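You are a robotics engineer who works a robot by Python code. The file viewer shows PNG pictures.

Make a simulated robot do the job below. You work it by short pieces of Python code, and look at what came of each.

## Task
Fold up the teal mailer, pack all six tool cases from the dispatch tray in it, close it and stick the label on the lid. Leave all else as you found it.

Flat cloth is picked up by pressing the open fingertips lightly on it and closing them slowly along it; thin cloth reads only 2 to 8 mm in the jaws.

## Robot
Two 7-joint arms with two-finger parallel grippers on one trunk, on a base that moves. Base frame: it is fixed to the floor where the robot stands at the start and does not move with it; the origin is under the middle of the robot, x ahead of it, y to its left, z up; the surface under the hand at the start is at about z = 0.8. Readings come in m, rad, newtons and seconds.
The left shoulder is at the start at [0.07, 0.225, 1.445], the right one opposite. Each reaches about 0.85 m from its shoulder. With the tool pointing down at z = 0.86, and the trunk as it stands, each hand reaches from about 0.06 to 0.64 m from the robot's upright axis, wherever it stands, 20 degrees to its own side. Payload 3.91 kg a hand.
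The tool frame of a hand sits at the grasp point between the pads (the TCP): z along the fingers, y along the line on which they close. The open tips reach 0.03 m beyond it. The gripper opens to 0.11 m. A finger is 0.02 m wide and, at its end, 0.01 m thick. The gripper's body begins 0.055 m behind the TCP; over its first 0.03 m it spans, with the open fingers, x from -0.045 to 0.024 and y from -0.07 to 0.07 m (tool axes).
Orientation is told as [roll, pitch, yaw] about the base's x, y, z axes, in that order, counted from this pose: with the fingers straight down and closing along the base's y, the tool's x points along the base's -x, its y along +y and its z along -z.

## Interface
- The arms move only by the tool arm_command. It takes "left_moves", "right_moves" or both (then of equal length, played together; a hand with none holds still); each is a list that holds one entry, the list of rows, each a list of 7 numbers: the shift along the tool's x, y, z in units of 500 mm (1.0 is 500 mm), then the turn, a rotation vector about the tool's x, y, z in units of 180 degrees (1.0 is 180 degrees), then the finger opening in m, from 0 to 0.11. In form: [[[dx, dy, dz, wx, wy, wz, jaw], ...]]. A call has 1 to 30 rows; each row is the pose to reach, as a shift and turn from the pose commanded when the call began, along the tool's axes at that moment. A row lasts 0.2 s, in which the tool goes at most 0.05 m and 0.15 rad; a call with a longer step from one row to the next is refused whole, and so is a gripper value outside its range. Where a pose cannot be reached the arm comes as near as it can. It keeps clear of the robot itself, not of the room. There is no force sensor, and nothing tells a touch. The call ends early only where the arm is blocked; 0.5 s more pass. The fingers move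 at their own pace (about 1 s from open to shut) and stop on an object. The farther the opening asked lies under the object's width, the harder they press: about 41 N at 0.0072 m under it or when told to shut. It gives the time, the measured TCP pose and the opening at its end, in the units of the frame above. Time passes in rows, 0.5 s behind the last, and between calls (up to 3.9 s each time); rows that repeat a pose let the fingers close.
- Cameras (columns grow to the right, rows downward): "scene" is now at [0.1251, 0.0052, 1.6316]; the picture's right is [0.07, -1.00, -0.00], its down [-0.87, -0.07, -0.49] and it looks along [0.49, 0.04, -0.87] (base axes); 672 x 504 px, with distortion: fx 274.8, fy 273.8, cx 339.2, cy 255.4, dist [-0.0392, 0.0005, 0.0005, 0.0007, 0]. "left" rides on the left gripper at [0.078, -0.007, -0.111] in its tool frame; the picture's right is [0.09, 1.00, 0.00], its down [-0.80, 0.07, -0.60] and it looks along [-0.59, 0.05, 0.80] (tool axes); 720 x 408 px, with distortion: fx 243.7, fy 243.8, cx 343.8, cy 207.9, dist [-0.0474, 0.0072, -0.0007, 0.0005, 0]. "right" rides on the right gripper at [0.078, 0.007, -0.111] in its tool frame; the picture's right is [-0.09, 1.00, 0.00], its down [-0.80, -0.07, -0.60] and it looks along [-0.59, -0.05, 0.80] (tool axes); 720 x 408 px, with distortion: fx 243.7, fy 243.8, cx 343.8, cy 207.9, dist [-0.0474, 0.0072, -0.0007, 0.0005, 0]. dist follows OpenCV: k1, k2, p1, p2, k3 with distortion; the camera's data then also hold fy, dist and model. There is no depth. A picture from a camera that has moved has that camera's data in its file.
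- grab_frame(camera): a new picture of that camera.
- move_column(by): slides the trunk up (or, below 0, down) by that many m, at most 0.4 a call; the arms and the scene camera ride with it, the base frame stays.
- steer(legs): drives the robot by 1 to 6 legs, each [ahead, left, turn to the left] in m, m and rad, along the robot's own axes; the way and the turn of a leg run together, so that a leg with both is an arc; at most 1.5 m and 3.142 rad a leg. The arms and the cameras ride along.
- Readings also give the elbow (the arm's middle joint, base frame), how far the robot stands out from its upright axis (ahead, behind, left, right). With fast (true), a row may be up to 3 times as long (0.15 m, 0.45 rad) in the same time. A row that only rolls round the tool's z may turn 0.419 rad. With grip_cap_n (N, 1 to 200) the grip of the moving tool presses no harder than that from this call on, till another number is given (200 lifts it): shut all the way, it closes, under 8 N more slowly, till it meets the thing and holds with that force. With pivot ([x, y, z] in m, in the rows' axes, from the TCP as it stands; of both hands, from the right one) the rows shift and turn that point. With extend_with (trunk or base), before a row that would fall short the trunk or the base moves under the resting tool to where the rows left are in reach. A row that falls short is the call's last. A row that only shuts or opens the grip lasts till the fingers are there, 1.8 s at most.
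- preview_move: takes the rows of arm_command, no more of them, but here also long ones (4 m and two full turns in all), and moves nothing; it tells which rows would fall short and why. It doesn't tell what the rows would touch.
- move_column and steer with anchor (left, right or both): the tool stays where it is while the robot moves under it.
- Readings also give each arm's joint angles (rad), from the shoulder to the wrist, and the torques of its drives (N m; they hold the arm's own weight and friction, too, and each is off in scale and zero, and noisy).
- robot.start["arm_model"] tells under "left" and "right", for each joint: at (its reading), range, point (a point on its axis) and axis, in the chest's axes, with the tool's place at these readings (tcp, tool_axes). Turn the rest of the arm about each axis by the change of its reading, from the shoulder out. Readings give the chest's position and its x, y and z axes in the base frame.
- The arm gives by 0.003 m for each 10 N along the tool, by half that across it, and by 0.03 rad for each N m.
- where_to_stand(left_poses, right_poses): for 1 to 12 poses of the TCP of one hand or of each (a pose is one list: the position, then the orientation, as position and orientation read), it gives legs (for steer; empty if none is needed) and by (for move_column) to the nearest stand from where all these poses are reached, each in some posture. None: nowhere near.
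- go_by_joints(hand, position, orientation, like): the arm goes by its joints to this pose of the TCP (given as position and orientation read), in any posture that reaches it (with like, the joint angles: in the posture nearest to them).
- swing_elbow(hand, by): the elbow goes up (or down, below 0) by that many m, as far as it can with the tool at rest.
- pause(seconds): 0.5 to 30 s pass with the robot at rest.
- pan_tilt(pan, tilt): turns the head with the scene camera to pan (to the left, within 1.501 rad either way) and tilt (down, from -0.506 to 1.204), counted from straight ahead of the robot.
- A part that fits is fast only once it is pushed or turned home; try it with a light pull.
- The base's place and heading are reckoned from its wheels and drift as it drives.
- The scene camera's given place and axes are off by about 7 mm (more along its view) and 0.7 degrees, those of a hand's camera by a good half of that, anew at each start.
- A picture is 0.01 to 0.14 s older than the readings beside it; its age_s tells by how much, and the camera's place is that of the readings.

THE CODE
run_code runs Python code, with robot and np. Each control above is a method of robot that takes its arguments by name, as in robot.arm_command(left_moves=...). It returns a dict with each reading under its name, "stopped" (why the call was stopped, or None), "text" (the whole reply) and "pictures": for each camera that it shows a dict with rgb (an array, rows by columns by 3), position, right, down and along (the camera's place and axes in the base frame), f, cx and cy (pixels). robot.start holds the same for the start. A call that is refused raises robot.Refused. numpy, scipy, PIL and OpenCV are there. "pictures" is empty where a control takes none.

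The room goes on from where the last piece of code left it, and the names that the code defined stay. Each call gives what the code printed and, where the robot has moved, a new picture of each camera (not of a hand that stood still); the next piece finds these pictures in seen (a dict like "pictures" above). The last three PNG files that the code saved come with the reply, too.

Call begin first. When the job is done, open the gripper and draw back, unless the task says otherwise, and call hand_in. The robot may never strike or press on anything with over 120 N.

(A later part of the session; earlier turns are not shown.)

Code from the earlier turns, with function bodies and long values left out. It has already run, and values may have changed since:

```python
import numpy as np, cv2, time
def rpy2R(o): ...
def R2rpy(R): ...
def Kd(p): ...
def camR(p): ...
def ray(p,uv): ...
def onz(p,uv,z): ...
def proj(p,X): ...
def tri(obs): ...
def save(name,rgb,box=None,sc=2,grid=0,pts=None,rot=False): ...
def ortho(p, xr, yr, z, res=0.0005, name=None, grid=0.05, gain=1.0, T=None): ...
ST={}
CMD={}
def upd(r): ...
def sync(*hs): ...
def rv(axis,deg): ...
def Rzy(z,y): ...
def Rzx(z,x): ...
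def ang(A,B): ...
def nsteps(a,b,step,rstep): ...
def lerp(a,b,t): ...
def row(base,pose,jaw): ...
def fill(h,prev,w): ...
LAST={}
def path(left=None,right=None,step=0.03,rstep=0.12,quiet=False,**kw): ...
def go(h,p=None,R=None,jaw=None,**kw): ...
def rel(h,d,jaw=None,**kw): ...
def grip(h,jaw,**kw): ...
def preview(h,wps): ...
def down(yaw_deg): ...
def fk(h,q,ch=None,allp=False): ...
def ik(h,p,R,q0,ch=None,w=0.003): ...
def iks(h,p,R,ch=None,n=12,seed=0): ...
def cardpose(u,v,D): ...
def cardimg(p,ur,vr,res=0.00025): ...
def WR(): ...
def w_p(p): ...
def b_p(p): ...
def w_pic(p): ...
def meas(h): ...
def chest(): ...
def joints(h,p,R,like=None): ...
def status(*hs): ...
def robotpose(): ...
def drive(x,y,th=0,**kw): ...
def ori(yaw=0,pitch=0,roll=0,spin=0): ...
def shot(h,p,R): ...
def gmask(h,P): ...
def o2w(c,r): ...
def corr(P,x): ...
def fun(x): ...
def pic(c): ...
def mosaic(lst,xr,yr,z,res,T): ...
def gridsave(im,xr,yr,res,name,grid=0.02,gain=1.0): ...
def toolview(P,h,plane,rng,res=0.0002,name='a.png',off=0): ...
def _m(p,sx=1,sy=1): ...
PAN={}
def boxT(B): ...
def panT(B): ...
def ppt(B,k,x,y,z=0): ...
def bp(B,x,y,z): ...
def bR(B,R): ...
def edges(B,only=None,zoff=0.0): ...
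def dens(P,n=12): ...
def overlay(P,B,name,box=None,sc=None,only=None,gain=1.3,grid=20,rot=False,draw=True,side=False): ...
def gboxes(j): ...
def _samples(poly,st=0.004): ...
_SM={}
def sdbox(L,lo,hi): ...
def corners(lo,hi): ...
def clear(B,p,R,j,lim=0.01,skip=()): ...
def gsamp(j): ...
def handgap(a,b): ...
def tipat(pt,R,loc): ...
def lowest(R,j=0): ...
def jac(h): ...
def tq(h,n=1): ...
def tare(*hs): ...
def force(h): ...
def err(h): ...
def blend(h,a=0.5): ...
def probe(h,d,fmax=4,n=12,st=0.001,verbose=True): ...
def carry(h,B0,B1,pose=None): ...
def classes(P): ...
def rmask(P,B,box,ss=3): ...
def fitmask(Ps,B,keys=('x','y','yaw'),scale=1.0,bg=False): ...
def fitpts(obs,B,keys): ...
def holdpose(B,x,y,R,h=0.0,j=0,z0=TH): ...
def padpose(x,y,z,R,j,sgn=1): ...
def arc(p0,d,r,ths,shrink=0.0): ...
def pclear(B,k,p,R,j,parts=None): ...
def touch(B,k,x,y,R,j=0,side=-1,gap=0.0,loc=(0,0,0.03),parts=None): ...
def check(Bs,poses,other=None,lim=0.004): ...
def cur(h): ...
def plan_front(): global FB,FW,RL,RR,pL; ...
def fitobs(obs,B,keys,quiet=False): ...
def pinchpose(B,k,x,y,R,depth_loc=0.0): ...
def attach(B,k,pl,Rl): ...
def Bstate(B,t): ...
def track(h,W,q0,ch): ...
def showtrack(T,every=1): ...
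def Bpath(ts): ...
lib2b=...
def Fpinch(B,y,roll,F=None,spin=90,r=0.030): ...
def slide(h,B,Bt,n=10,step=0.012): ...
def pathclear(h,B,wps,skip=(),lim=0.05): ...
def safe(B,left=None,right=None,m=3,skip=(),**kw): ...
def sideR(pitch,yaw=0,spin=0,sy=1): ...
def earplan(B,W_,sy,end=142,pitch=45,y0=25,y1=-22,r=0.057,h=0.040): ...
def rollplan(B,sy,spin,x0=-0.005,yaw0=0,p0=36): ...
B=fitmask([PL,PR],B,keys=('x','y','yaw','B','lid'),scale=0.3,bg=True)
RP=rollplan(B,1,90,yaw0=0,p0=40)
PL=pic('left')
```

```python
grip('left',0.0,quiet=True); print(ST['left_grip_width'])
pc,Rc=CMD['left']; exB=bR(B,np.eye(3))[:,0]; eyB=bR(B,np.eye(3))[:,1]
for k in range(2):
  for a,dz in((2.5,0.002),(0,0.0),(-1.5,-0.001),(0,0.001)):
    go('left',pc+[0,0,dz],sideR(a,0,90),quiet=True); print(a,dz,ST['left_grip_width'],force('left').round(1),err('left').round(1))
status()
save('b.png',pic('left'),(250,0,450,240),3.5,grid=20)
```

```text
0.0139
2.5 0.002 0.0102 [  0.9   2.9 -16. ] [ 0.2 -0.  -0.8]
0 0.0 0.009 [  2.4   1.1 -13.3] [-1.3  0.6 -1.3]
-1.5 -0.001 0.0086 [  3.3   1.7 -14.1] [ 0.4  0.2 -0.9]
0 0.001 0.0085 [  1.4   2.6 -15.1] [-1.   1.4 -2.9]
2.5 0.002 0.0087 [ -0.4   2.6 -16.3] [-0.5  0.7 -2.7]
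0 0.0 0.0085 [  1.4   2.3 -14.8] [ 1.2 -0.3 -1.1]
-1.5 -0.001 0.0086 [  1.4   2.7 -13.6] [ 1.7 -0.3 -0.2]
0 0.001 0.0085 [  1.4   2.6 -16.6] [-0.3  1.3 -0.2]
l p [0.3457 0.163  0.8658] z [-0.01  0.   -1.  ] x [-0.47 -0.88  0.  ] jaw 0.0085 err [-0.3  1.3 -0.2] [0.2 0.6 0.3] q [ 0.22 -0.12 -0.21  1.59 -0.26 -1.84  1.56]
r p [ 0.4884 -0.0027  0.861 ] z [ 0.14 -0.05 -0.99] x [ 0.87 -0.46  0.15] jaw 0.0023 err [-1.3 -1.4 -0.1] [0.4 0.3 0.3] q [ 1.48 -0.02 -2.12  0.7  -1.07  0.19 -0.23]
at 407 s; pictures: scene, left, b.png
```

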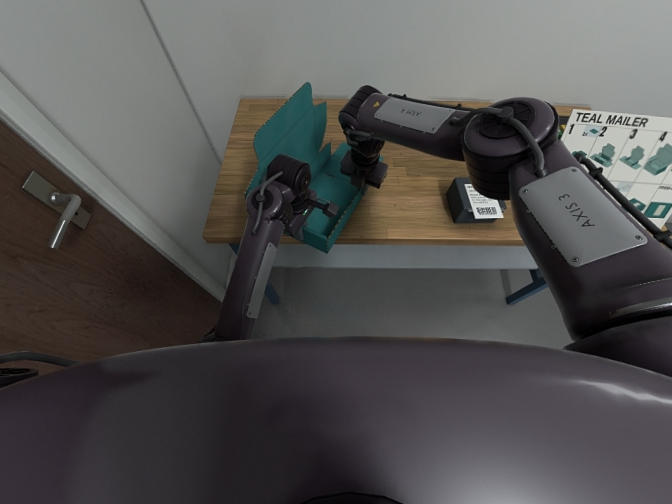

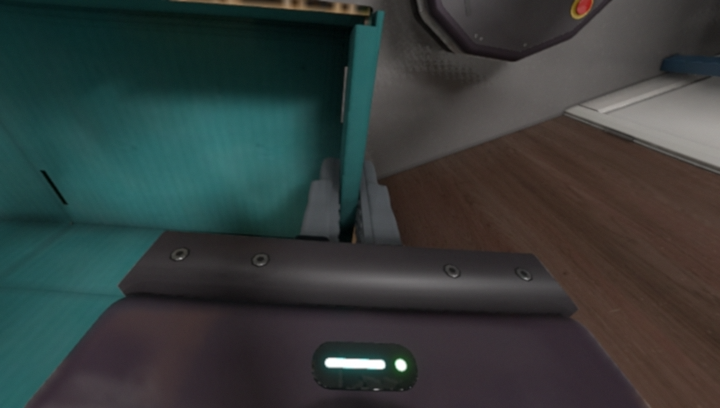

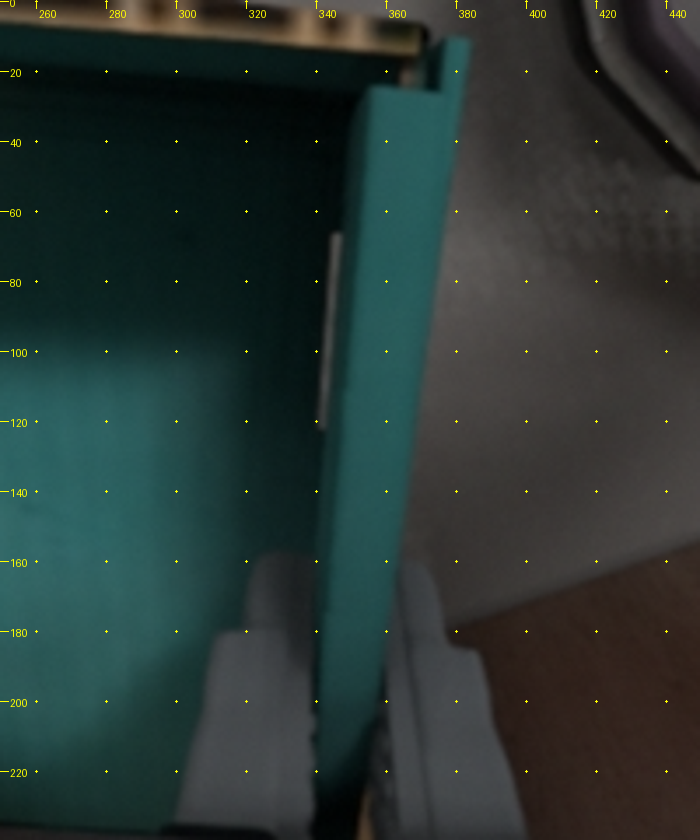

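```python
go('left',pc+[0,0,-0.003],sideR(-2.5,0,90),quiet=True); print(ST['left_grip_width'],force('left').round(1),err('left').round(1))
go('left',pc+[0,0,-0.005],sideR(0,0,90),quiet=True); print(ST['left_grip_width'],force('left').round(1),err('left').round(1))
path(left=[(None,None,0.0)]*3,grip_cap_n=7,quiet=True); print(ST['left_grip_width'])
save('a.png',pic('left'),(250,0,450,240),3.5,grid=20)
go('left',pc+[0,0,-0.005]-eyB*0.002,None,0.017,grip_cap_n=200); 
save('b.png',pic('left'),(250,0,450,240),3.5,grid=20)
```

```text
0.0086 [  4.1   0.9 -11.9] [ 0.4  0.9 -0.1]
0.0085 [  2.7   3.6 -10.9] [-0.9  0.1  2.5]
0.009
l p [0.3478 0.1607 0.8588] z [-0. -0. -1.] x [-0.47 -0.88  0.  ] jaw 0.0169 err [-0.  -0.  -1.2] [-0.2  0.1  0.1] q [ 0.22 -0.12 -0.21  1.57 -0.26 -1.82  1.56]
at 409 s; pictures: scene, left, a.png, b.png
```

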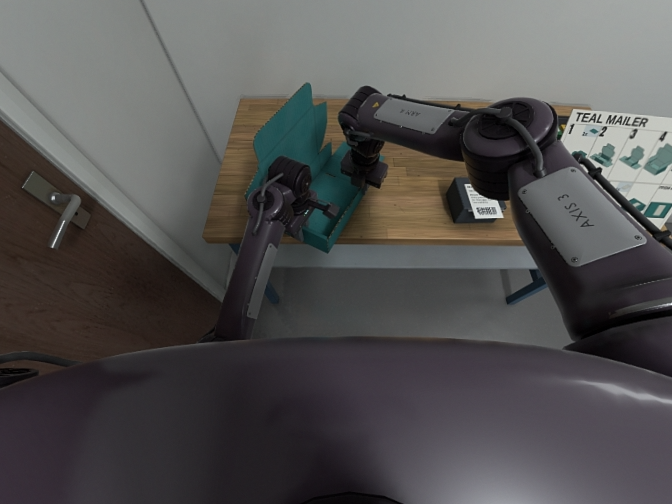

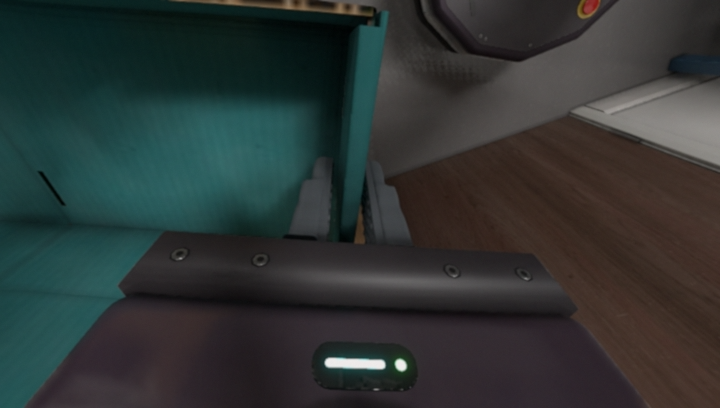

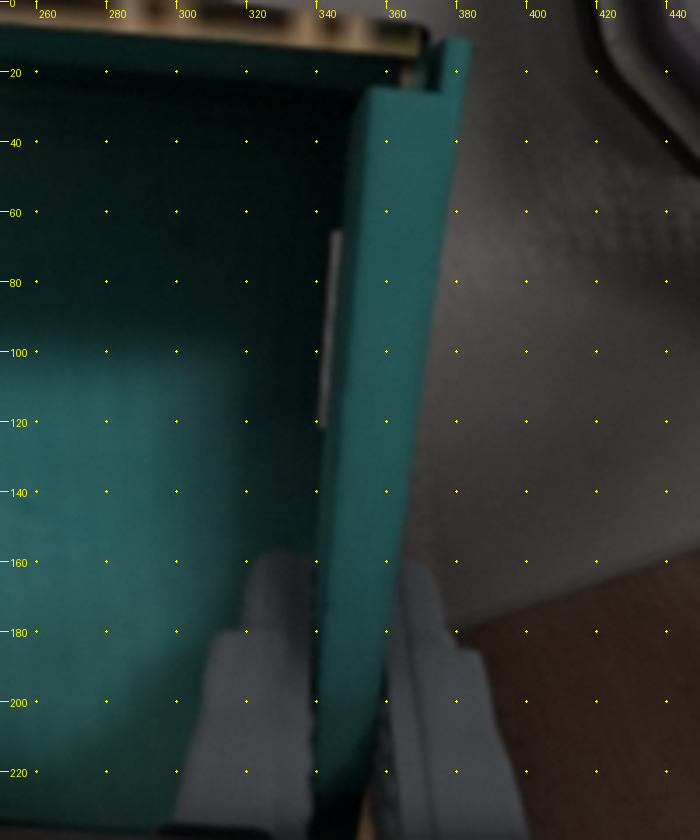

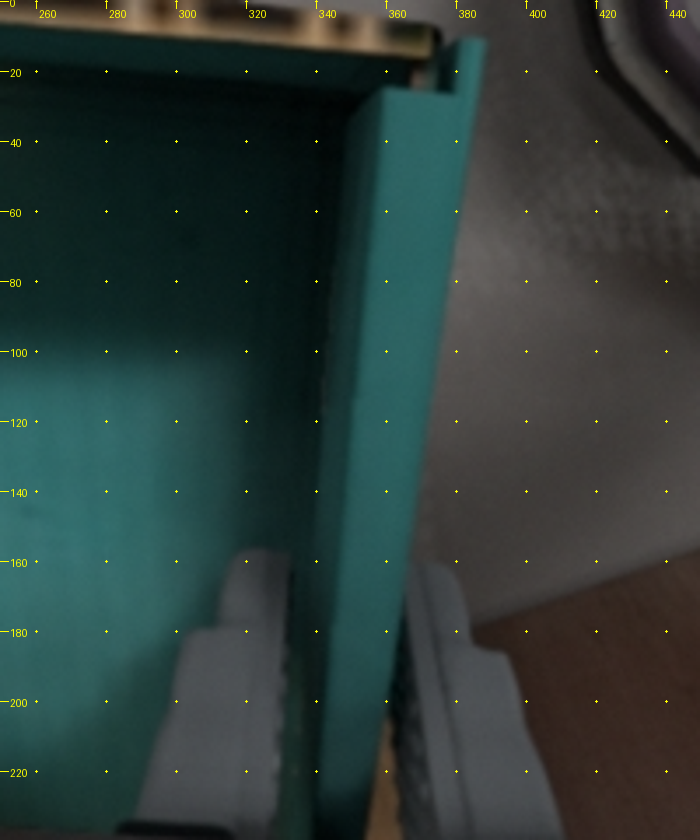

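```python
B=dict(B,SL=90,spL=90,IL=88,eFL=90,eBL=90,B=90,lid=0)
grip('left',0.05,quiet=True); save('a.png',pic('left'),(250,0,450,240),3.5,grid=20)
path(left=[(CMD['left'][0]+[0,0,0.03],sideR(6,0,90)),(CMD['left'][0]+[0,0,0.07]+eyB*0.01,sideR(20,0,90)),(CMD['left'][0]+[0,0,0.075]-eyB*0.04,sideR(20,0,90))])
PL=pic('left'); overlay(PL,B,'b.png',box=(200,0,600,240));save('c.png',np.clip(PL['rgb']*1.8,0,255),(300,0,520,240),4)
```

```text
l p [0.3832 0.142  0.9361] z [ 0.3  -0.16 -0.94] x [-0.47 -0.88  0.  ] jaw 0.05 err [0.1 0.2 1.1] [0.  0.2 0.2] q [ 0.19 -0.15 -0.21  1.78 -0.11 -1.67  1.41]
at 412 s; pictures: scene, left, a.png, b.png, c.png
```

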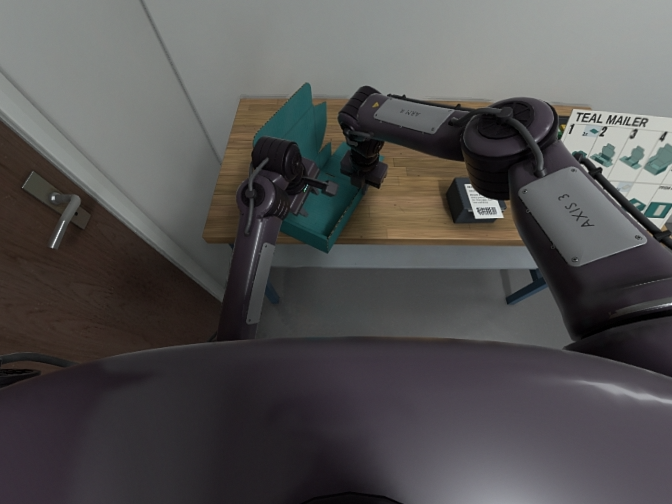

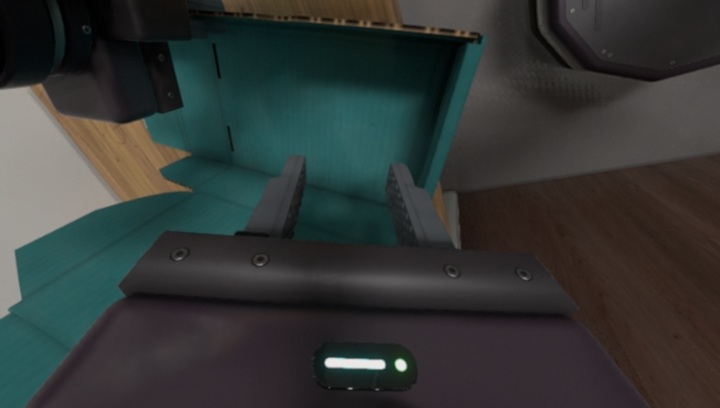

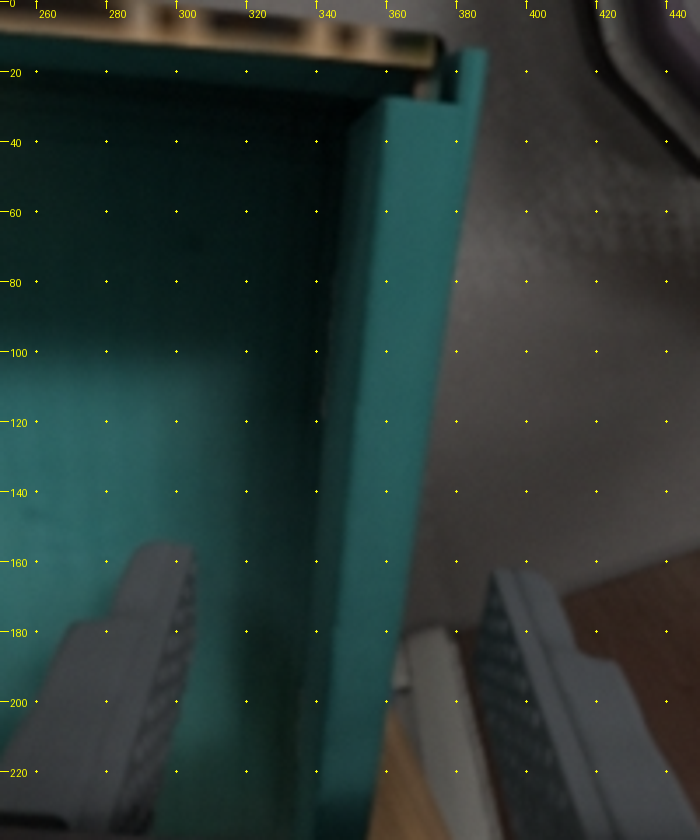

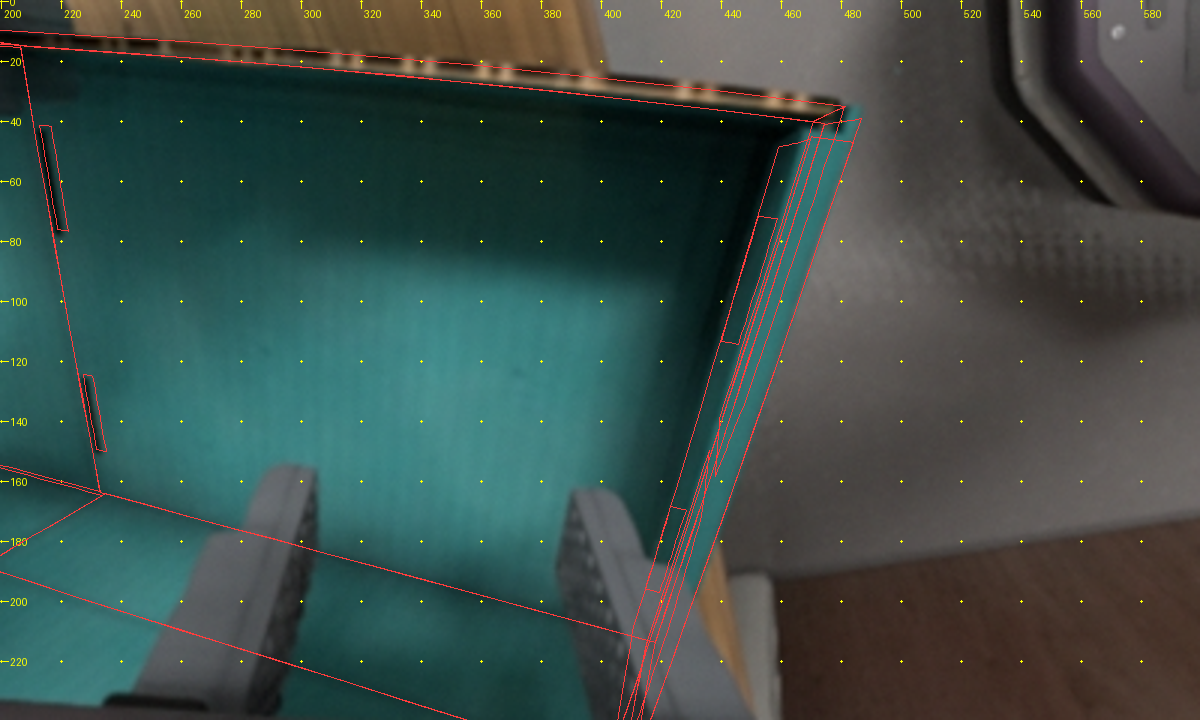

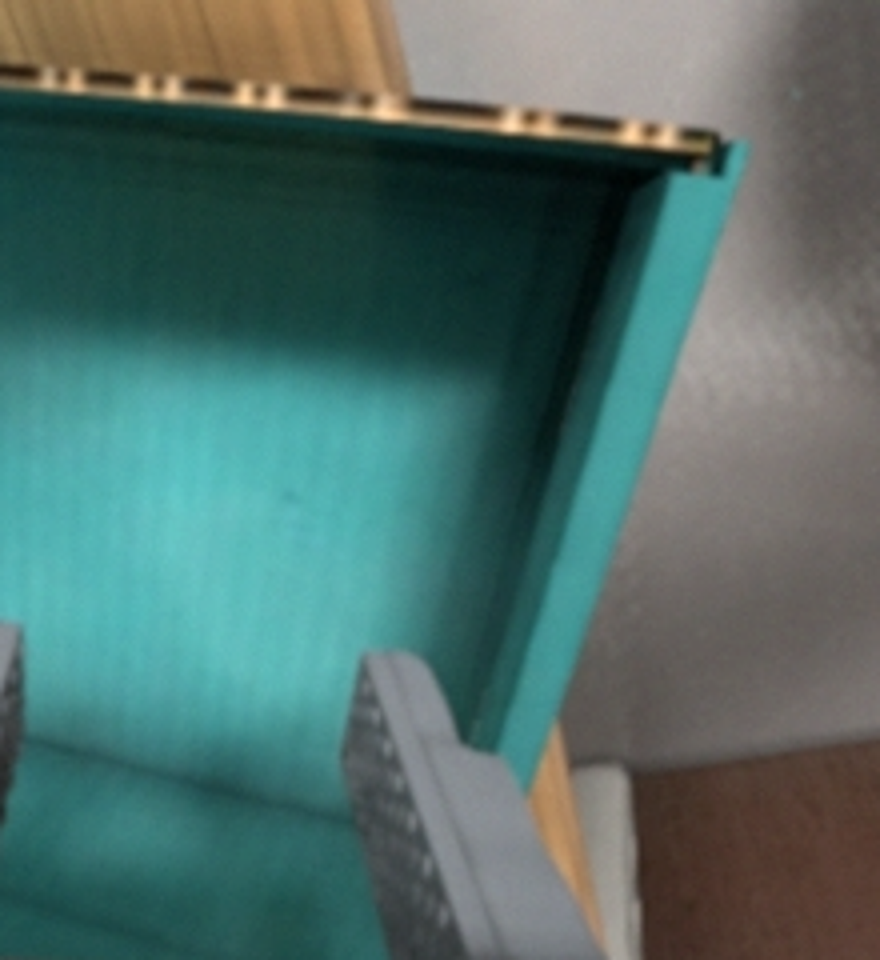

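```python
wl=[(CMD['left'][0]+eyB*0.10+[0,0,0.01],),([0.24,0.36,0.97],ori(-20,40),0.04)]
print(preview('left',wl)); safe(B,left=wl)
Bs=[dict(B,x=0.457+0.03*np.sin(np.pi*t)-0.005*t,y=0.108-0.063*t**2,yaw=B['yaw']+(-62-B['yaw'])*t) for t in np.linspace(0.04,1,25)]
W=[carry('right',B,b) for b in Bs]
print('ymin',min(min(e[:,1].min() for k,e in edges(b) ) for b in Bs))
print(min(min([v[1] for k,v in clear(b,*cur('left'),lim=0.3).items() if k!='table']) for b in Bs))
print(preview('right',W))
```

```text
left hand would fall short: row 2 (row 2: the arm would meet the robot's body; short by 0.06 m and 0.489 rad; another posture of the arm reaches the last pose; with extend_with the robot looks for a place from which the rows are in reach)
STOPPED None ["left hand out of reach, approached as far as the arm can: row 13 (row 13: the arm would meet the robot's body; short by 0.014 m and 0.105 rad)"]
l p [0.2611 0.2952 0.9611] z [ 0.51 -0.14 -0.85] x [-0.85 -0.24 -0.47] jaw 0.0399 err [ 21.1 -64.8  -8.9] [-13.   12.3  26.8] q [-0.28 -0.15 -0.06  2.38  0.79 -1.56 -0.61]
ymin -0.20249427578620735
67.8
every row is in reach
at 416 s; pictures: scene, left
```

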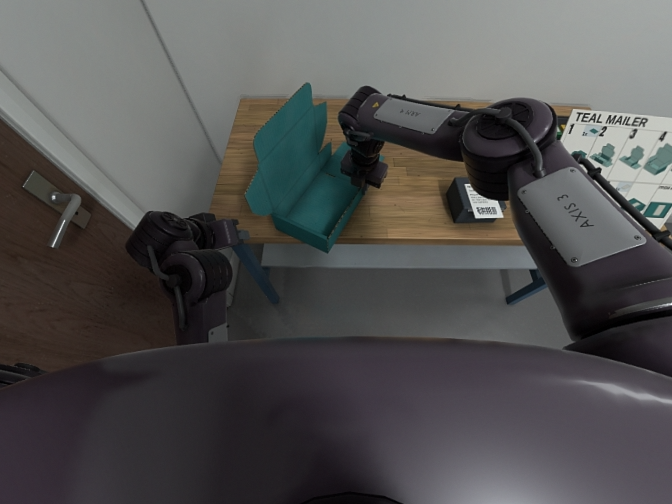

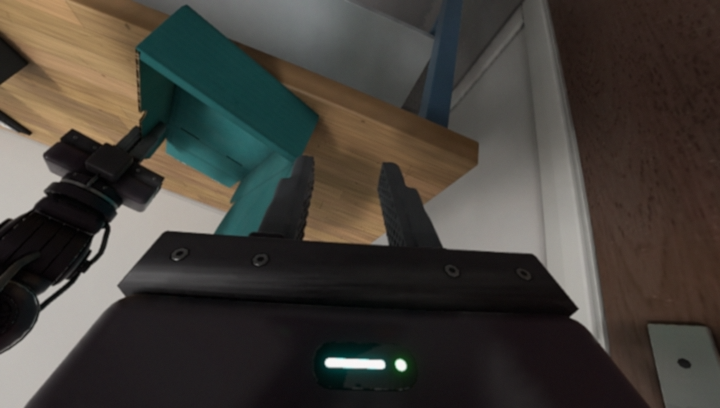

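```python
def segd(P,a,b):
    t=np.clip((P-a)@(b-a)/((b-a)@(b-a)),0,1); return np.linalg.norm(P-a-t[:,None]*(b-a),axis=1).min()
def armclear(h,q,B=None,pts=None,ch=None):
    p,R,J=fk(h,q,ch,True)
    if pts is None:
        T=panT(B); pts=np.concatenate([_SM[k][::7]@T[k][0].T+T[k][1] for k in PAN])
    return round(1000*min(segd(pts,J[3],J[4])-0.05,segd(pts,J[4],J[5])-0.06,segd(pts,J[1],J[3])-0.06))
T_=track('right',W,ST['right_joint angles'],None)
print([armclear('right',t[0],b) for t,b in zip(T_,Bs)][::2]); showtrack(T_,6)
path(right=W,step=0.012,rstep=0.06); B=Bs[-1]
grip('right',0.04); rel('right',-CMD['right'][1][:,2]*0.07)
PL=pic('left');PR=pic('right');PS=pic('scene')
B=fitmask([PL,PR],B,keys=('x','y','yaw','B','F'),scale=0.3,bg=True)
overlay(PS,B,'a.png')
```

```text
[106, 106, 106, 106, 106, 105, 103, 102, 100, 103, 105, 103, 88]
   [ 1.46 -0.03 -2.1   0.68 -1.09  0.18 -0.16] 0.0 0.37 [ 0.22 -0.13  1.23]
   [ 1.44  0.04 -1.95  0.84 -1.24  0.    0.38] 0.0 0.23 [ 0.22 -0.15  1.22]
   [ 1.39  0.04 -1.83  0.92 -1.37 -0.09  0.95] 0.0 0.09 [ 0.22 -0.15  1.21]
   [ 1.36  0.   -1.77  0.94 -1.45 -0.08  1.53] 0.0 0.02 [ 0.22 -0.13  1.2 ]
   [ 1.35 -0.05 -1.76  0.92 -1.45 -0.01  2.07] 0.0 0.02 [ 0.21 -0.12  1.2 ]
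r p [0.3403 0.0779 0.8613] z [-0.13 -0.09 -0.99] x [-0.87 -0.47  0.16] jaw 0.0024 err [-2.6 -0.3  0.2] [0.  0.1 0.2] q [ 1.5  -0.07 -2.02  1.04 -1.28  0.24  2.22]
r p [0.3409 0.0785 0.8619] z [-0.13 -0.09 -0.99] x [-0.87 -0.47  0.15] jaw 0.0405 err [-2.   0.3  0.8] [-0.1 -0.2  0.2] q [ 1.5  -0.07 -2.02  1.05 -1.28  0.23  2.22]
r p [0.3491 0.0848 0.9314] z [-0.13 -0.09 -0.99] x [-0.87 -0.47  0.15] jaw 0.0405 err [-2.9  0.3  1.2] [-0.1 -0.2  0.2] q [ 1.7  -0.08 -2.09  1.15 -1.27  0.42  2.3 ]
fit {'x': 0.4519, 'y': 0.0406, 'yaw': -61.6887, 'B': 90.1055, 'F': 90.7734} 9170
at 429 s; pictures: scene, right, a.png
```

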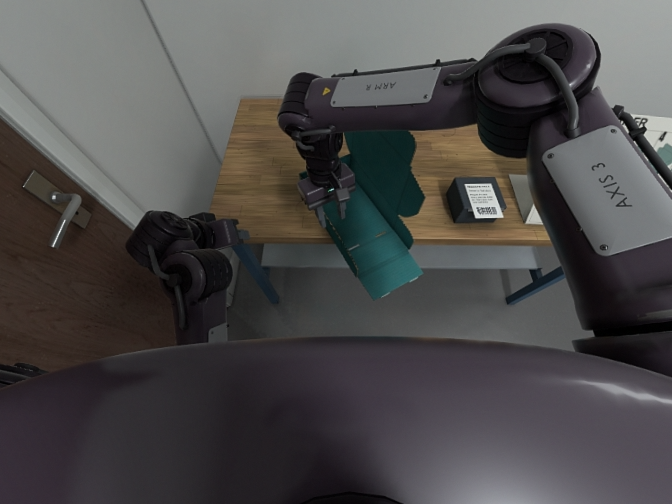

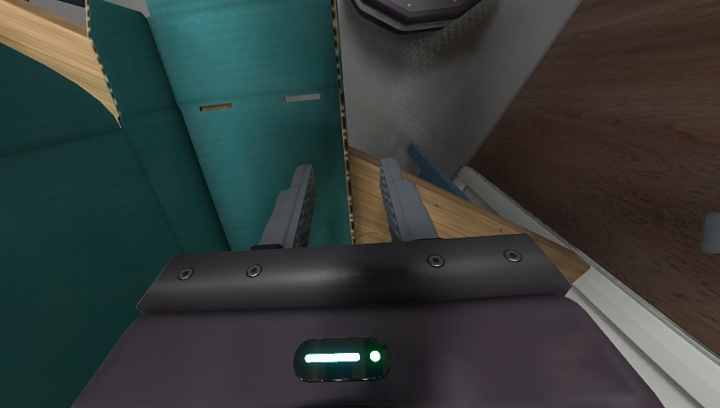

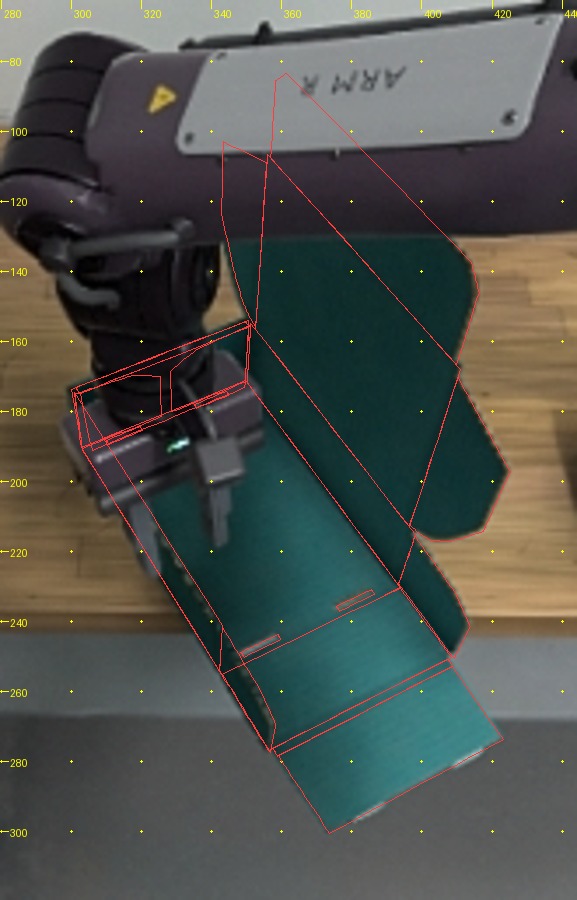

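```python
eyB=bR(B,np.eye(3))[:,1]; exB=bR(B,np.eye(3))[:,0]
Rv=sideR(38,0,0,-1); pv=bp(B,-0.005,-0.215,0.14)
wr=[(CMD['right'][0]-eyB*0.08+exB*0.03+[0,0,0.01],),(pv,Rv,0.0)]
print(preview('right',wr),pathclear('right',B,wr))
pF,RF=Fpinch(B,0.075,9,F=90,spin=-90)
print(pF,clear(B,pF,RF,0.03))
for o_ in iks('left',pF,RF,n=8): print(o_)
for o_ in iks('left',[0.33,0.34,1.0],ori(-70,15),n=8): print(o_)
print(preview('left',[([0.36,0.28,0.97],),(pF-RF[:,2]*0.08,RF),(pF,)]))
```

```text
every row is in reach [(31.5, 'F', 'tip+'), (39.0, 'eFR', 'tip+')]
[0.4748 0.1464 0.8611] {}
(np.float64(0.35), array([ 0.75, -0.05, -0.33,  0.88, -0.83, -1.47, -1.53]), array([0.139, 0.274, 1.064]))
(np.float64(0.33), array([ 0.68, -0.07, -0.31,  0.97, -0.55, -1.52, -1.8 ]), array([0.124, 0.267, 1.05 ]))
(np.float64(0.2), array([ 1.03,  0.03, -0.77,  0.63, -1.26, -1.02, -0.93]), array([0.186, 0.29 , 1.127]))
(np.float64(0.17), array([ 1.14,  0.04, -1.08,  0.59, -1.3 , -0.73, -0.76]), array([0.198, 0.29 , 1.153]))
(np.float64(0.17), array([ 1.15,  0.04, -1.1 ,  0.59, -1.3 , -0.71, -0.75]), array([0.199, 0.29 , 1.155]))
(np.float64(0.02), array([ 1.64, -0.1 , -2.55,  0.9 , -0.77,  0.45,  0.15]), array([0.219, 0.254, 1.273]))
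(np.float64(0.22), array([-0.74,  2.35,  0.35,  1.9 , -0.61,  0.42,  1.33]), array([0.08 , 0.505, 1.415]))
(np.float64(0.02), array([ 1.28,  1.11, -1.24,  1.78, -1.45,  0.03,  0.99]), array([0.065, 0.556, 1.232]))
(np.float64(0.02), array([ 1.28,  1.11, -1.24,  1.78, -1.45,  0.03,  0.99]), array([0.065, 0.556, 1.232]))
(np.float64(0.02), array([ 1.28,  1.11, -1.24,  1.78, -1.45,  0.03,  0.99]), array([0.065, 0.556, 1.232]))
left hand would fall short: row 2, 3 (row 2: the arm would meet the other arm; short by 0.02 m and 0.314 rad; another posture of the arm reaches the last pose; with extend_with the robot looks for a place from which the rows are in reach)
at 429 s; pictures: scene
```

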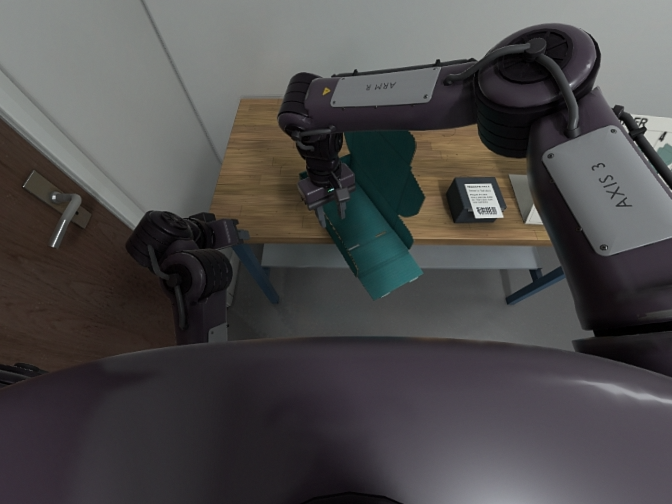

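```python
safe(B,right=wr); blend('right')
wl=[([0.36,0.28,0.97],),(pF-RF[:,2]*0.075,RF,0.04)]
t=preview('left',wl+[(pF,)]); print(t,pathclear('left',B,wl))
if 'every' in t:
    safe(B,left=wl); blend('left')
    PL=pic('left');PR=pic('right')
    B=fitmask([PL,PR],B,keys=('x','y','yaw','B','F','lid'),scale=0.3,bg=True)
    overlay(PR,B,'a.png',box=(160,0,560,260));overlay(PL,B,'b.png',box=(100,0,720,260))
```

```text
STOPPED stopped in row 10 (right hand): the arm was blocked; the commanded pose is now the measured one ['stopped in row 10 (right hand): the arm was blocked; the commanded pose is now the measured one']
r p [ 0.2573 -0.0533  0.9416] z [ 0.49  0.26 -0.83] x [-0.73 -0.39 -0.56] jaw 0.0 err [-2.9  3.7  1.6] [-1.9  3.5  0. ] q [ 1.65  0.99 -2.16  2.31 -0.59 -0.67  2.06]
every row is in reach [(99, '', ''), (35.4, 'F', 'tip+')]
STOPPED stopped in row 9 (left hand): the arm was blocked (arm near the robot's body); the commanded pose is now the measured one ["stopped in row 9 (left hand): the arm was blocked (arm near the robot's body); the commanded pose is now the measured one"]
l p [0.3747 0.2619 0.9663] z [ 0.44 -0.19 -0.88] x [-0.86  0.17 -0.47] jaw 0.0399 err [-85.6 115.5  29.7] [-46.3   0.6 127.2] q [ 0.11 -0.17 -0.02  1.98  0.56 -1.64 -0.77]
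fit {'x': 0.4513, 'y': 0.0432, 'yaw': -61.4225, 'B': 89.1026, 'F': 88.7435, 'lid': 1.5753} 8001
at 434 s; pictures: scene, right, left, a.png, b.png
```

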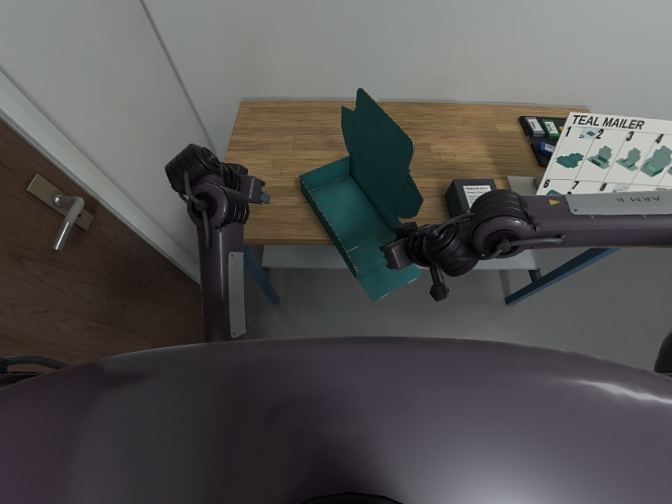

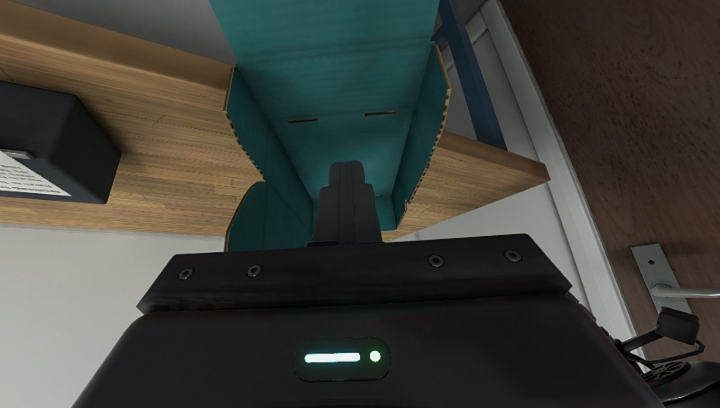

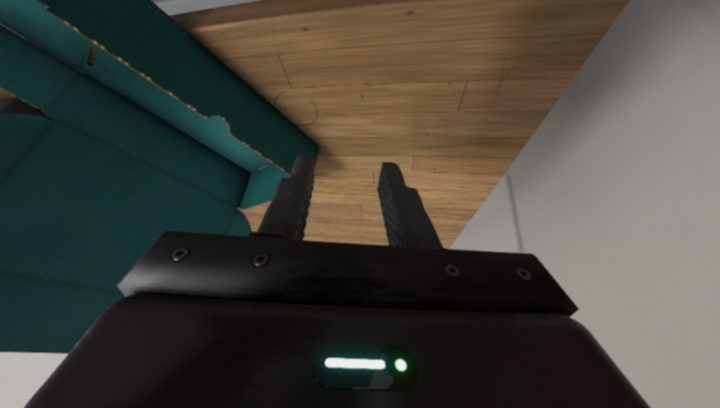

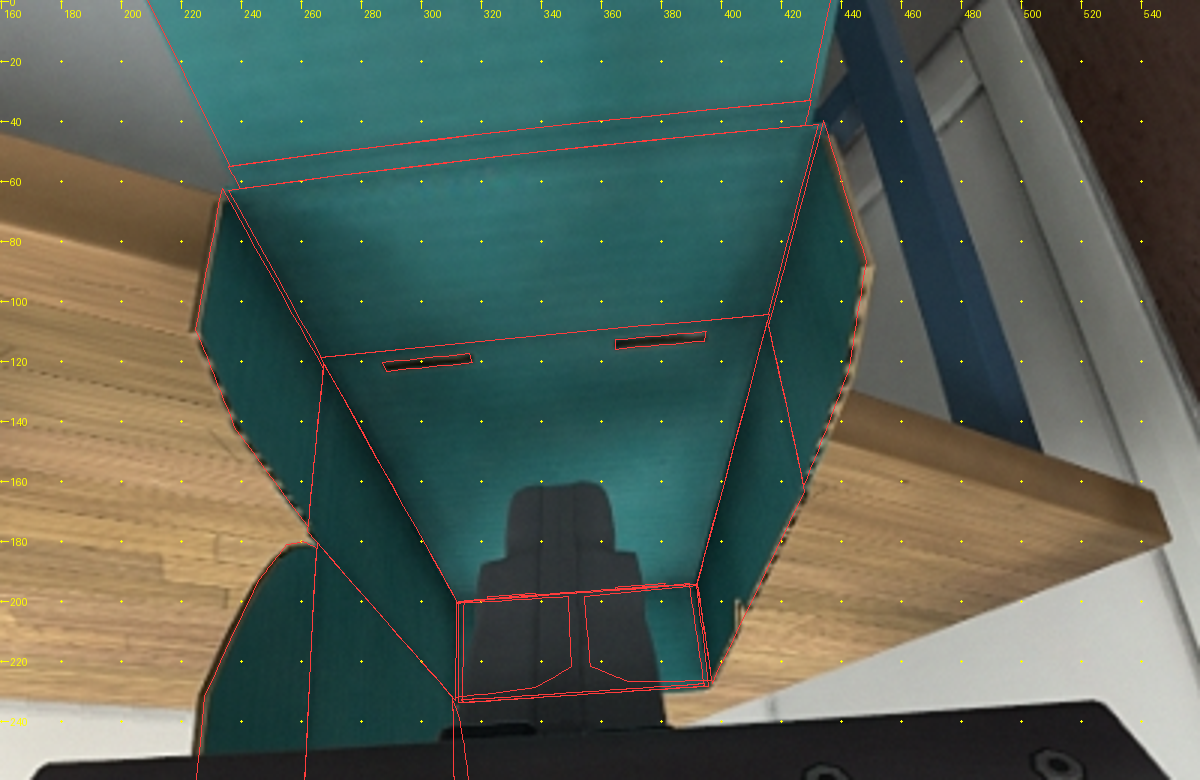

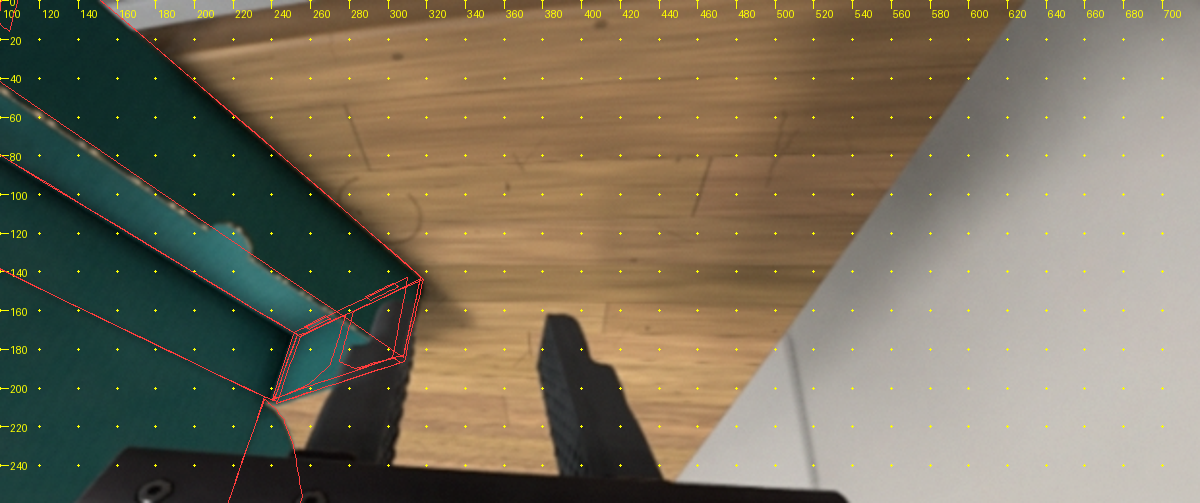

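```python
print(LAST['r']['text'])
upd(robot.pan_tilt(pan=-1.1,tilt=1.0)); save('a.png',pic('scene'),sc=1.3)
upd(robot.pan_tilt(pan=1.1,tilt=1.2)); save('b.png',pic('scene'),sc=1.3)
upd(robot.pan_tilt(pan=0,tilt=1.1))
```

```text
t: 434.2
left_position: [0.4007, 0.22, 0.9663]
left_orientation: [-0.108, -0.494, -0.297]
left_grip_width: 0.0399
left_joint angles: [0.112, -0.166, -0.016, 1.981, 0.555, -1.635, -0.771]
left_joint torques: [11.75, -3.03, -0.73, 7.78, -0.46, 0.31, -0.11]
left_elbow: [-0.0016, 0.2444, 0.986]
right_position: [0.2517, -0.0804, 0.9416]
right_orientation: [0.001, -0.594, 0.387]
right_grip_width: 0.0
right_joint angles: [1.648, 0.988, -2.161, 2.309, -0.588, -0.667, 2.053]
right_joint torques: [10.37, -0.69, 5.96, 2.3, 0.91, -0.21, 0.12]
right_elbow: [0.0578, -0.4071, 1.2816]
left joints allow a turn about the tool's z of: [0.0, -0.349]
trunk travel left (down, up): [-0.773, 0.167]
robot x, y, heading: [-0.1411, 0.0844, -0.102]
stands out: [0.553, 0.265, 0.288, 0.54]
chest position: [-0.1362, 0.0822, 1.278]
chest axes: [[0.9946, -0.1037, -0.003], [0.1037, 0.9946, 0.0006], [0.0029, -0.0009, 1.0]]
head pan, tilt: [-0.002, 1.1]
stopped in row 9 (left hand): the arm was blocked (arm near the robot's body); the commanded pose is now the measured one
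at 440 s; pictures: scene, a.png, b.png
```

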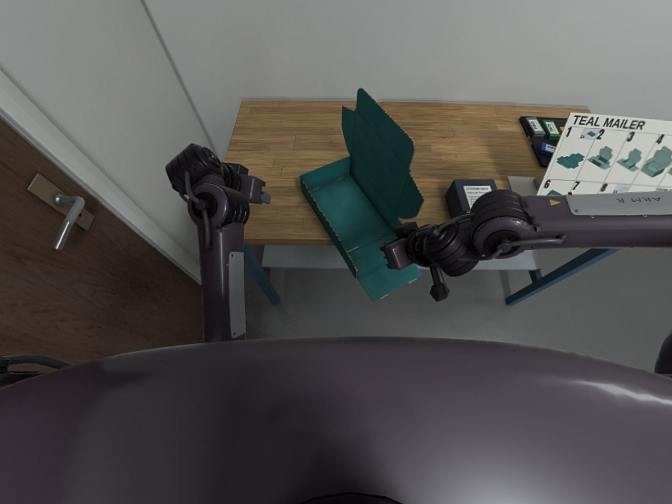

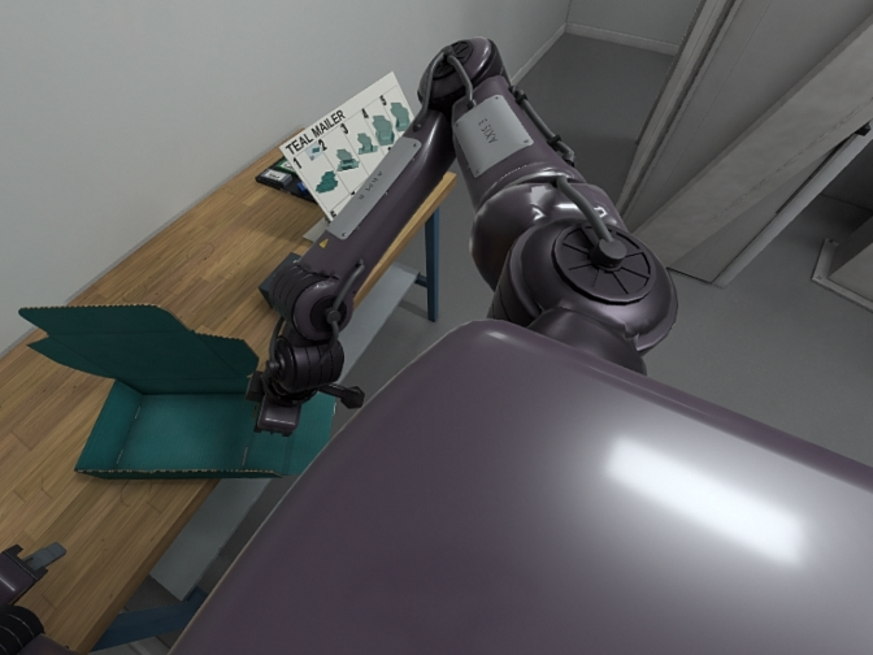

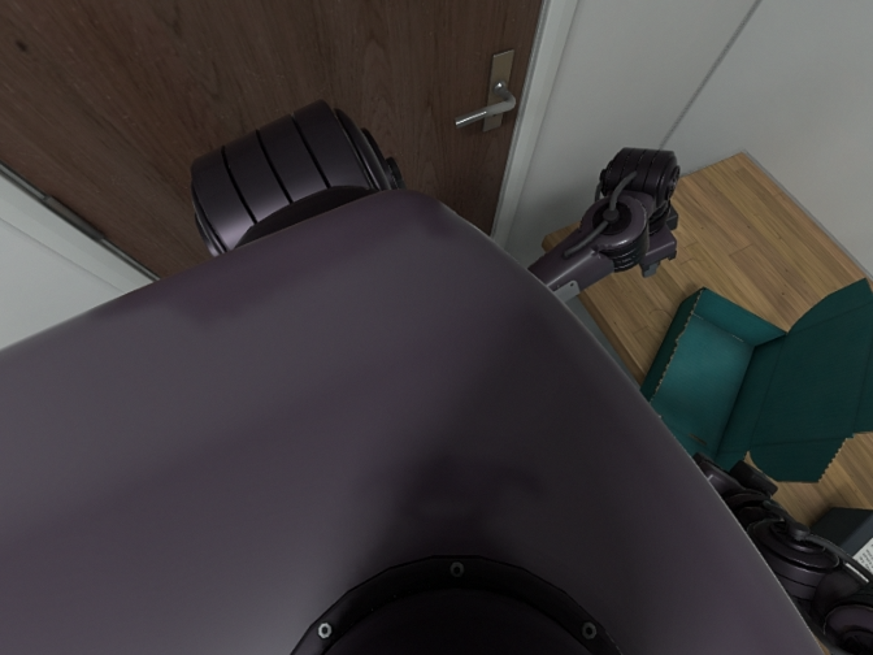

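```python
exec(lib2b.replace("step=0.03,rstep=0.12","step=0.02,rstep=0.08"))
sync()
sol=iks('left',[0.38,0.28,0.99],ori(-60,20),n=12)
for o_ in sol: print(o_)
```

```text
(np.float64(0.11), array([-0.94,  2.46,  0.49,  1.79, -0.48,  0.35,  1.61]), array([0.124, 0.475, 1.405]))
(np.float64(0.05), array([ 1.08,  0.9 , -1.02,  1.64, -1.42, -0.15,  1.13]), array([0.102, 0.517, 1.194]))
(np.float64(0.03), array([ 1.06,  0.89, -0.98,  1.63, -1.44, -0.16,  1.12]), array([0.102, 0.515, 1.189]))
(np.float64(0.02), array([ 0.36, -0.26,  0.29,  1.81, -0.01, -1.99, -1.25]), array([0.043, 0.222, 1.013]))
(np.float64(0.02), array([ 1.05,  0.88, -0.97,  1.63, -1.45, -0.17,  1.12]), array([0.102, 0.515, 1.187]))
(np.float64(0.02), array([ 0.36, -0.26,  0.29,  1.81, -0.01, -1.99, -1.25]), array([0.043, 0.222, 1.013]))
(np.float64(0.02), array([ 1.05,  0.88, -0.97,  1.63, -1.45, -0.17,  1.12]), array([0.102, 0.515, 1.187]))
(np.float64(0.02), array([ 0.36, -0.25,  0.28,  1.81,  0.01, -1.99, -1.27]), array([0.042, 0.224, 1.012]))
at 440 s; pictures: none, as the robot has not moved
```

```python
Rq=ori(-70,35); pq=[0.38,0.27,0.98]
q,e=ik('left',np.array(pq),Rq,[1.3,1.0,-1.6,1.8,-1.0,0.1,1.0],w=0.001); print(q,e,fk('left',q,None,True)[2][3])
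pF,RF=Fpinch(B,0.075,10,F=89,spin=-90)
a=(np.array(pq),Rq);b_=(pF-RF[:,2]*0.075,RF)
showtrack(track('left',[lerp(a,b_,t) for t in np.linspace(0,1,6)]+[(pF,RF)],q,None))
joints('left',pq,Rq,like=q)
wl=[(pF-RF[:,2]*0.075,RF,0.04)]
t=preview('left',wl+[(pF,)]); print(t,pathclear('left',B,wl))
```

```text
[ 1.3412  1.0727 -1.5215  1.6896 -0.931   0.2302  0.9773] 1.3668096851671987e-06 [0.0767 0.547  1.2429]
   [ 1.34  1.07 -1.52  1.69 -0.93  0.23  0.98] 0.0 0.54 [0.08 0.55 1.24]
   [ 1.44  0.89 -1.61  1.56 -1.04  0.2   0.74] 0.0 0.42 [0.12 0.51 1.25]
   [ 1.52  0.7  -1.71  1.43 -1.12  0.18  0.52] 0.0 0.35 [0.16 0.47 1.26]
   [ 1.58  0.5  -1.81  1.3  -1.16  0.15  0.31] 0.0 0.31 [0.19 0.42 1.28]
   [ 1.61  0.31 -1.92  1.17 -1.17  0.13  0.1 ] 0.0 0.29 [0.21 0.37 1.28]
   [ 1.63  0.12 -2.03  1.05 -1.16  0.1  -0.11] 0.0 0.3 [0.22 0.31 1.29]
   [ 1.48  0.03 -2.11  0.82 -1.04  0.12 -0.18] 0.0 0.42 [0.22 0.29 1.24]
l p [0.3786 0.2716 0.9801] z [ 0.2  -0.54 -0.82] x [-0.28  0.77 -0.57] jaw 0.0399 err [-1.4  1.6  0.1] [-0.1  0.   0.3] q [ 1.38  1.09 -1.56  1.72 -0.92  0.23  1.  ]
every row is in reach [(35.8, 'F', 'tip-')]
at 444 s; pictures: scene, left
```

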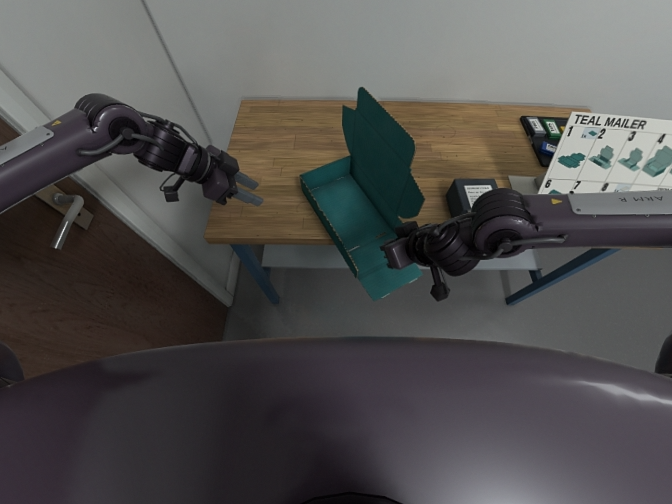

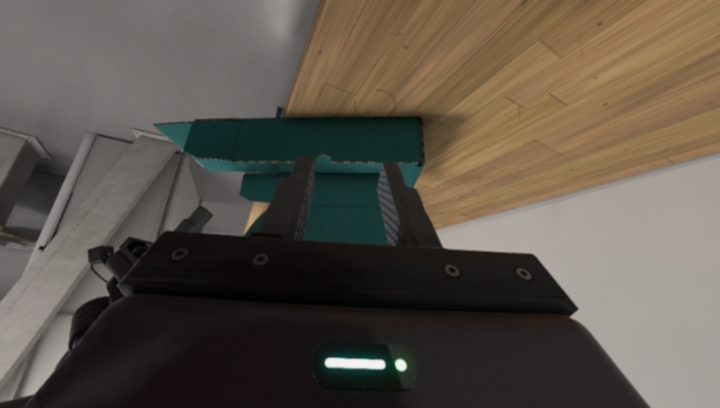

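```python
safe(B,left=wl); blend('left')
PL=pic('left');PR=pic('right')
B=fitmask([PL,PR],B,keys=('x','y','yaw','B','F','lid'),scale=0.3,bg=True)
pF,RF=Fpinch(B,0.075,10,F=89,spin=-90)
path(left=[(pF-RF[:,2]*0.05,RF,0.04),(pF,)],step=0.015); grip('left',0); B['F']=89
Bs,W,pre=earplan(B,'B',-1,end=138,y0=22,y1=-34,r=0.060); check(Bs,W,cur('left'),lim=0.012)
appr=[(pre[0]+[-0.06,-0.02,0.08],pre[1],0),(pre[0]+[-0.04,-0.02,0.01],),pre]
print(pathclear('right',B,appr)); print(preview('right',appr+W))
T_=track('right',appr[:1]+W,ST['right_joint angles'],None); showtrack(T_,2); print([armclear('right',t[0],B) for t in T_])
```

```text
l p [0.4615 0.1425 0.9343] z [ 0.16  0.07 -0.98] x [0.87 0.47 0.18] jaw 0.0399 err [ 0.9 -2.2 -0.6] [ 0.3 -0.2 -0.3] q [ 1.65  0.12 -2.04  1.08 -1.16  0.1  -0.08]
fit {'x': 0.4551, 'y': 0.044, 'yaw': -61.5718, 'B': 88.7866, 'F': 86.8329, 'lid': 3.0844} 7301
l p [0.4768 0.1511 0.8611] z [ 0.16  0.07 -0.98] x [0.87 0.47 0.17] jaw 0.0399 err [-0.   0.6  0.1] [ 0.   0.1 -0. ] q [ 1.49  0.04 -2.11  0.83 -1.04  0.12 -0.18]
l p [0.4765 0.1509 0.8612] z [ 0.16  0.07 -0.98] x [0.87 0.47 0.17] jaw 0.0025 err [-0.3  0.4  0.2] [ 0.   0.1 -0. ] q [ 1.49  0.04 -2.11  0.83 -1.04  0.12 -0.18]
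[ 0.327 -0.145  0.862] {'eBR': ('tip+', 0.1)} 244.7
[ 0.316 -0.13   0.863] {'eBR': ('tip+', 0.8)} 236.7
[ 0.31  -0.113  0.863] {'eBR': ('tip+', 0.1)} 226.1
[ 0.307 -0.095  0.863] {'eBR': ('tip+', 1.0)} 212.9
[ 0.31  -0.077  0.864] {'eBR': ('tip+', 0.2)} 197.8
[ 0.317 -0.06   0.864] {'eBR': ('tip+', 0.6)} 181.5
[ 0.328 -0.045  0.864] {'eBR': ('tip+', 0.4)} 164.9
[ 0.342 -0.034  0.864] {'eBR': ('tip+', 0.2)} 143.7
[ 0.358 -0.028  0.864] {'eBR': ('tip-', 0.5)} 121.0
[ 0.37  -0.026  0.864] {'eBR': ('tip-', 0.6)} 104.7
[ 0.375 -0.026  0.864] {'eFR': ('cam', 9.6), 'eBR': ('tip-', 0.5)} 97.1
[(46.1, 'wR', 'tip-'), (27.9, 'eBR', 'tip+'), (14.5, 'eBR', 'tip+')]
every row is in reach
   [ 1.63  1.57 -2.19  2.14 -0.36  0.05  1.1 ] 0.0 0.37 [-0.06 -0.46  1.26]
   [ 1.36  1.19 -2.17  1.92 -0.04 -0.14  1.24] 0.0 0.39 [ 0.05 -0.43  1.24]
   [ 1.28  1.1  -2.14  2.02  0.05 -0.46  1.38] 0.0 0.42 [ 0.06 -0.42  1.22]
   [ 1.21  0.95 -2.06  2.02  0.03 -0.77  1.58] 0.0 0.5 [ 0.1  -0.39  1.2 ]
   [ 1.11  0.79 -1.87  1.92 -0.16 -0.99  1.83] 0.0 0.59 [ 0.12 -0.36  1.17]
   [ 0.97  0.68 -1.64  1.8  -0.35 -1.13  1.98] 0.0 0.71 [ 0.13 -0.33  1.14]
[180, 108, 104, 99, 95, 91, 88, 84, 78, 67, 59, 55]
at 452 s; pictures: scene, left
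```

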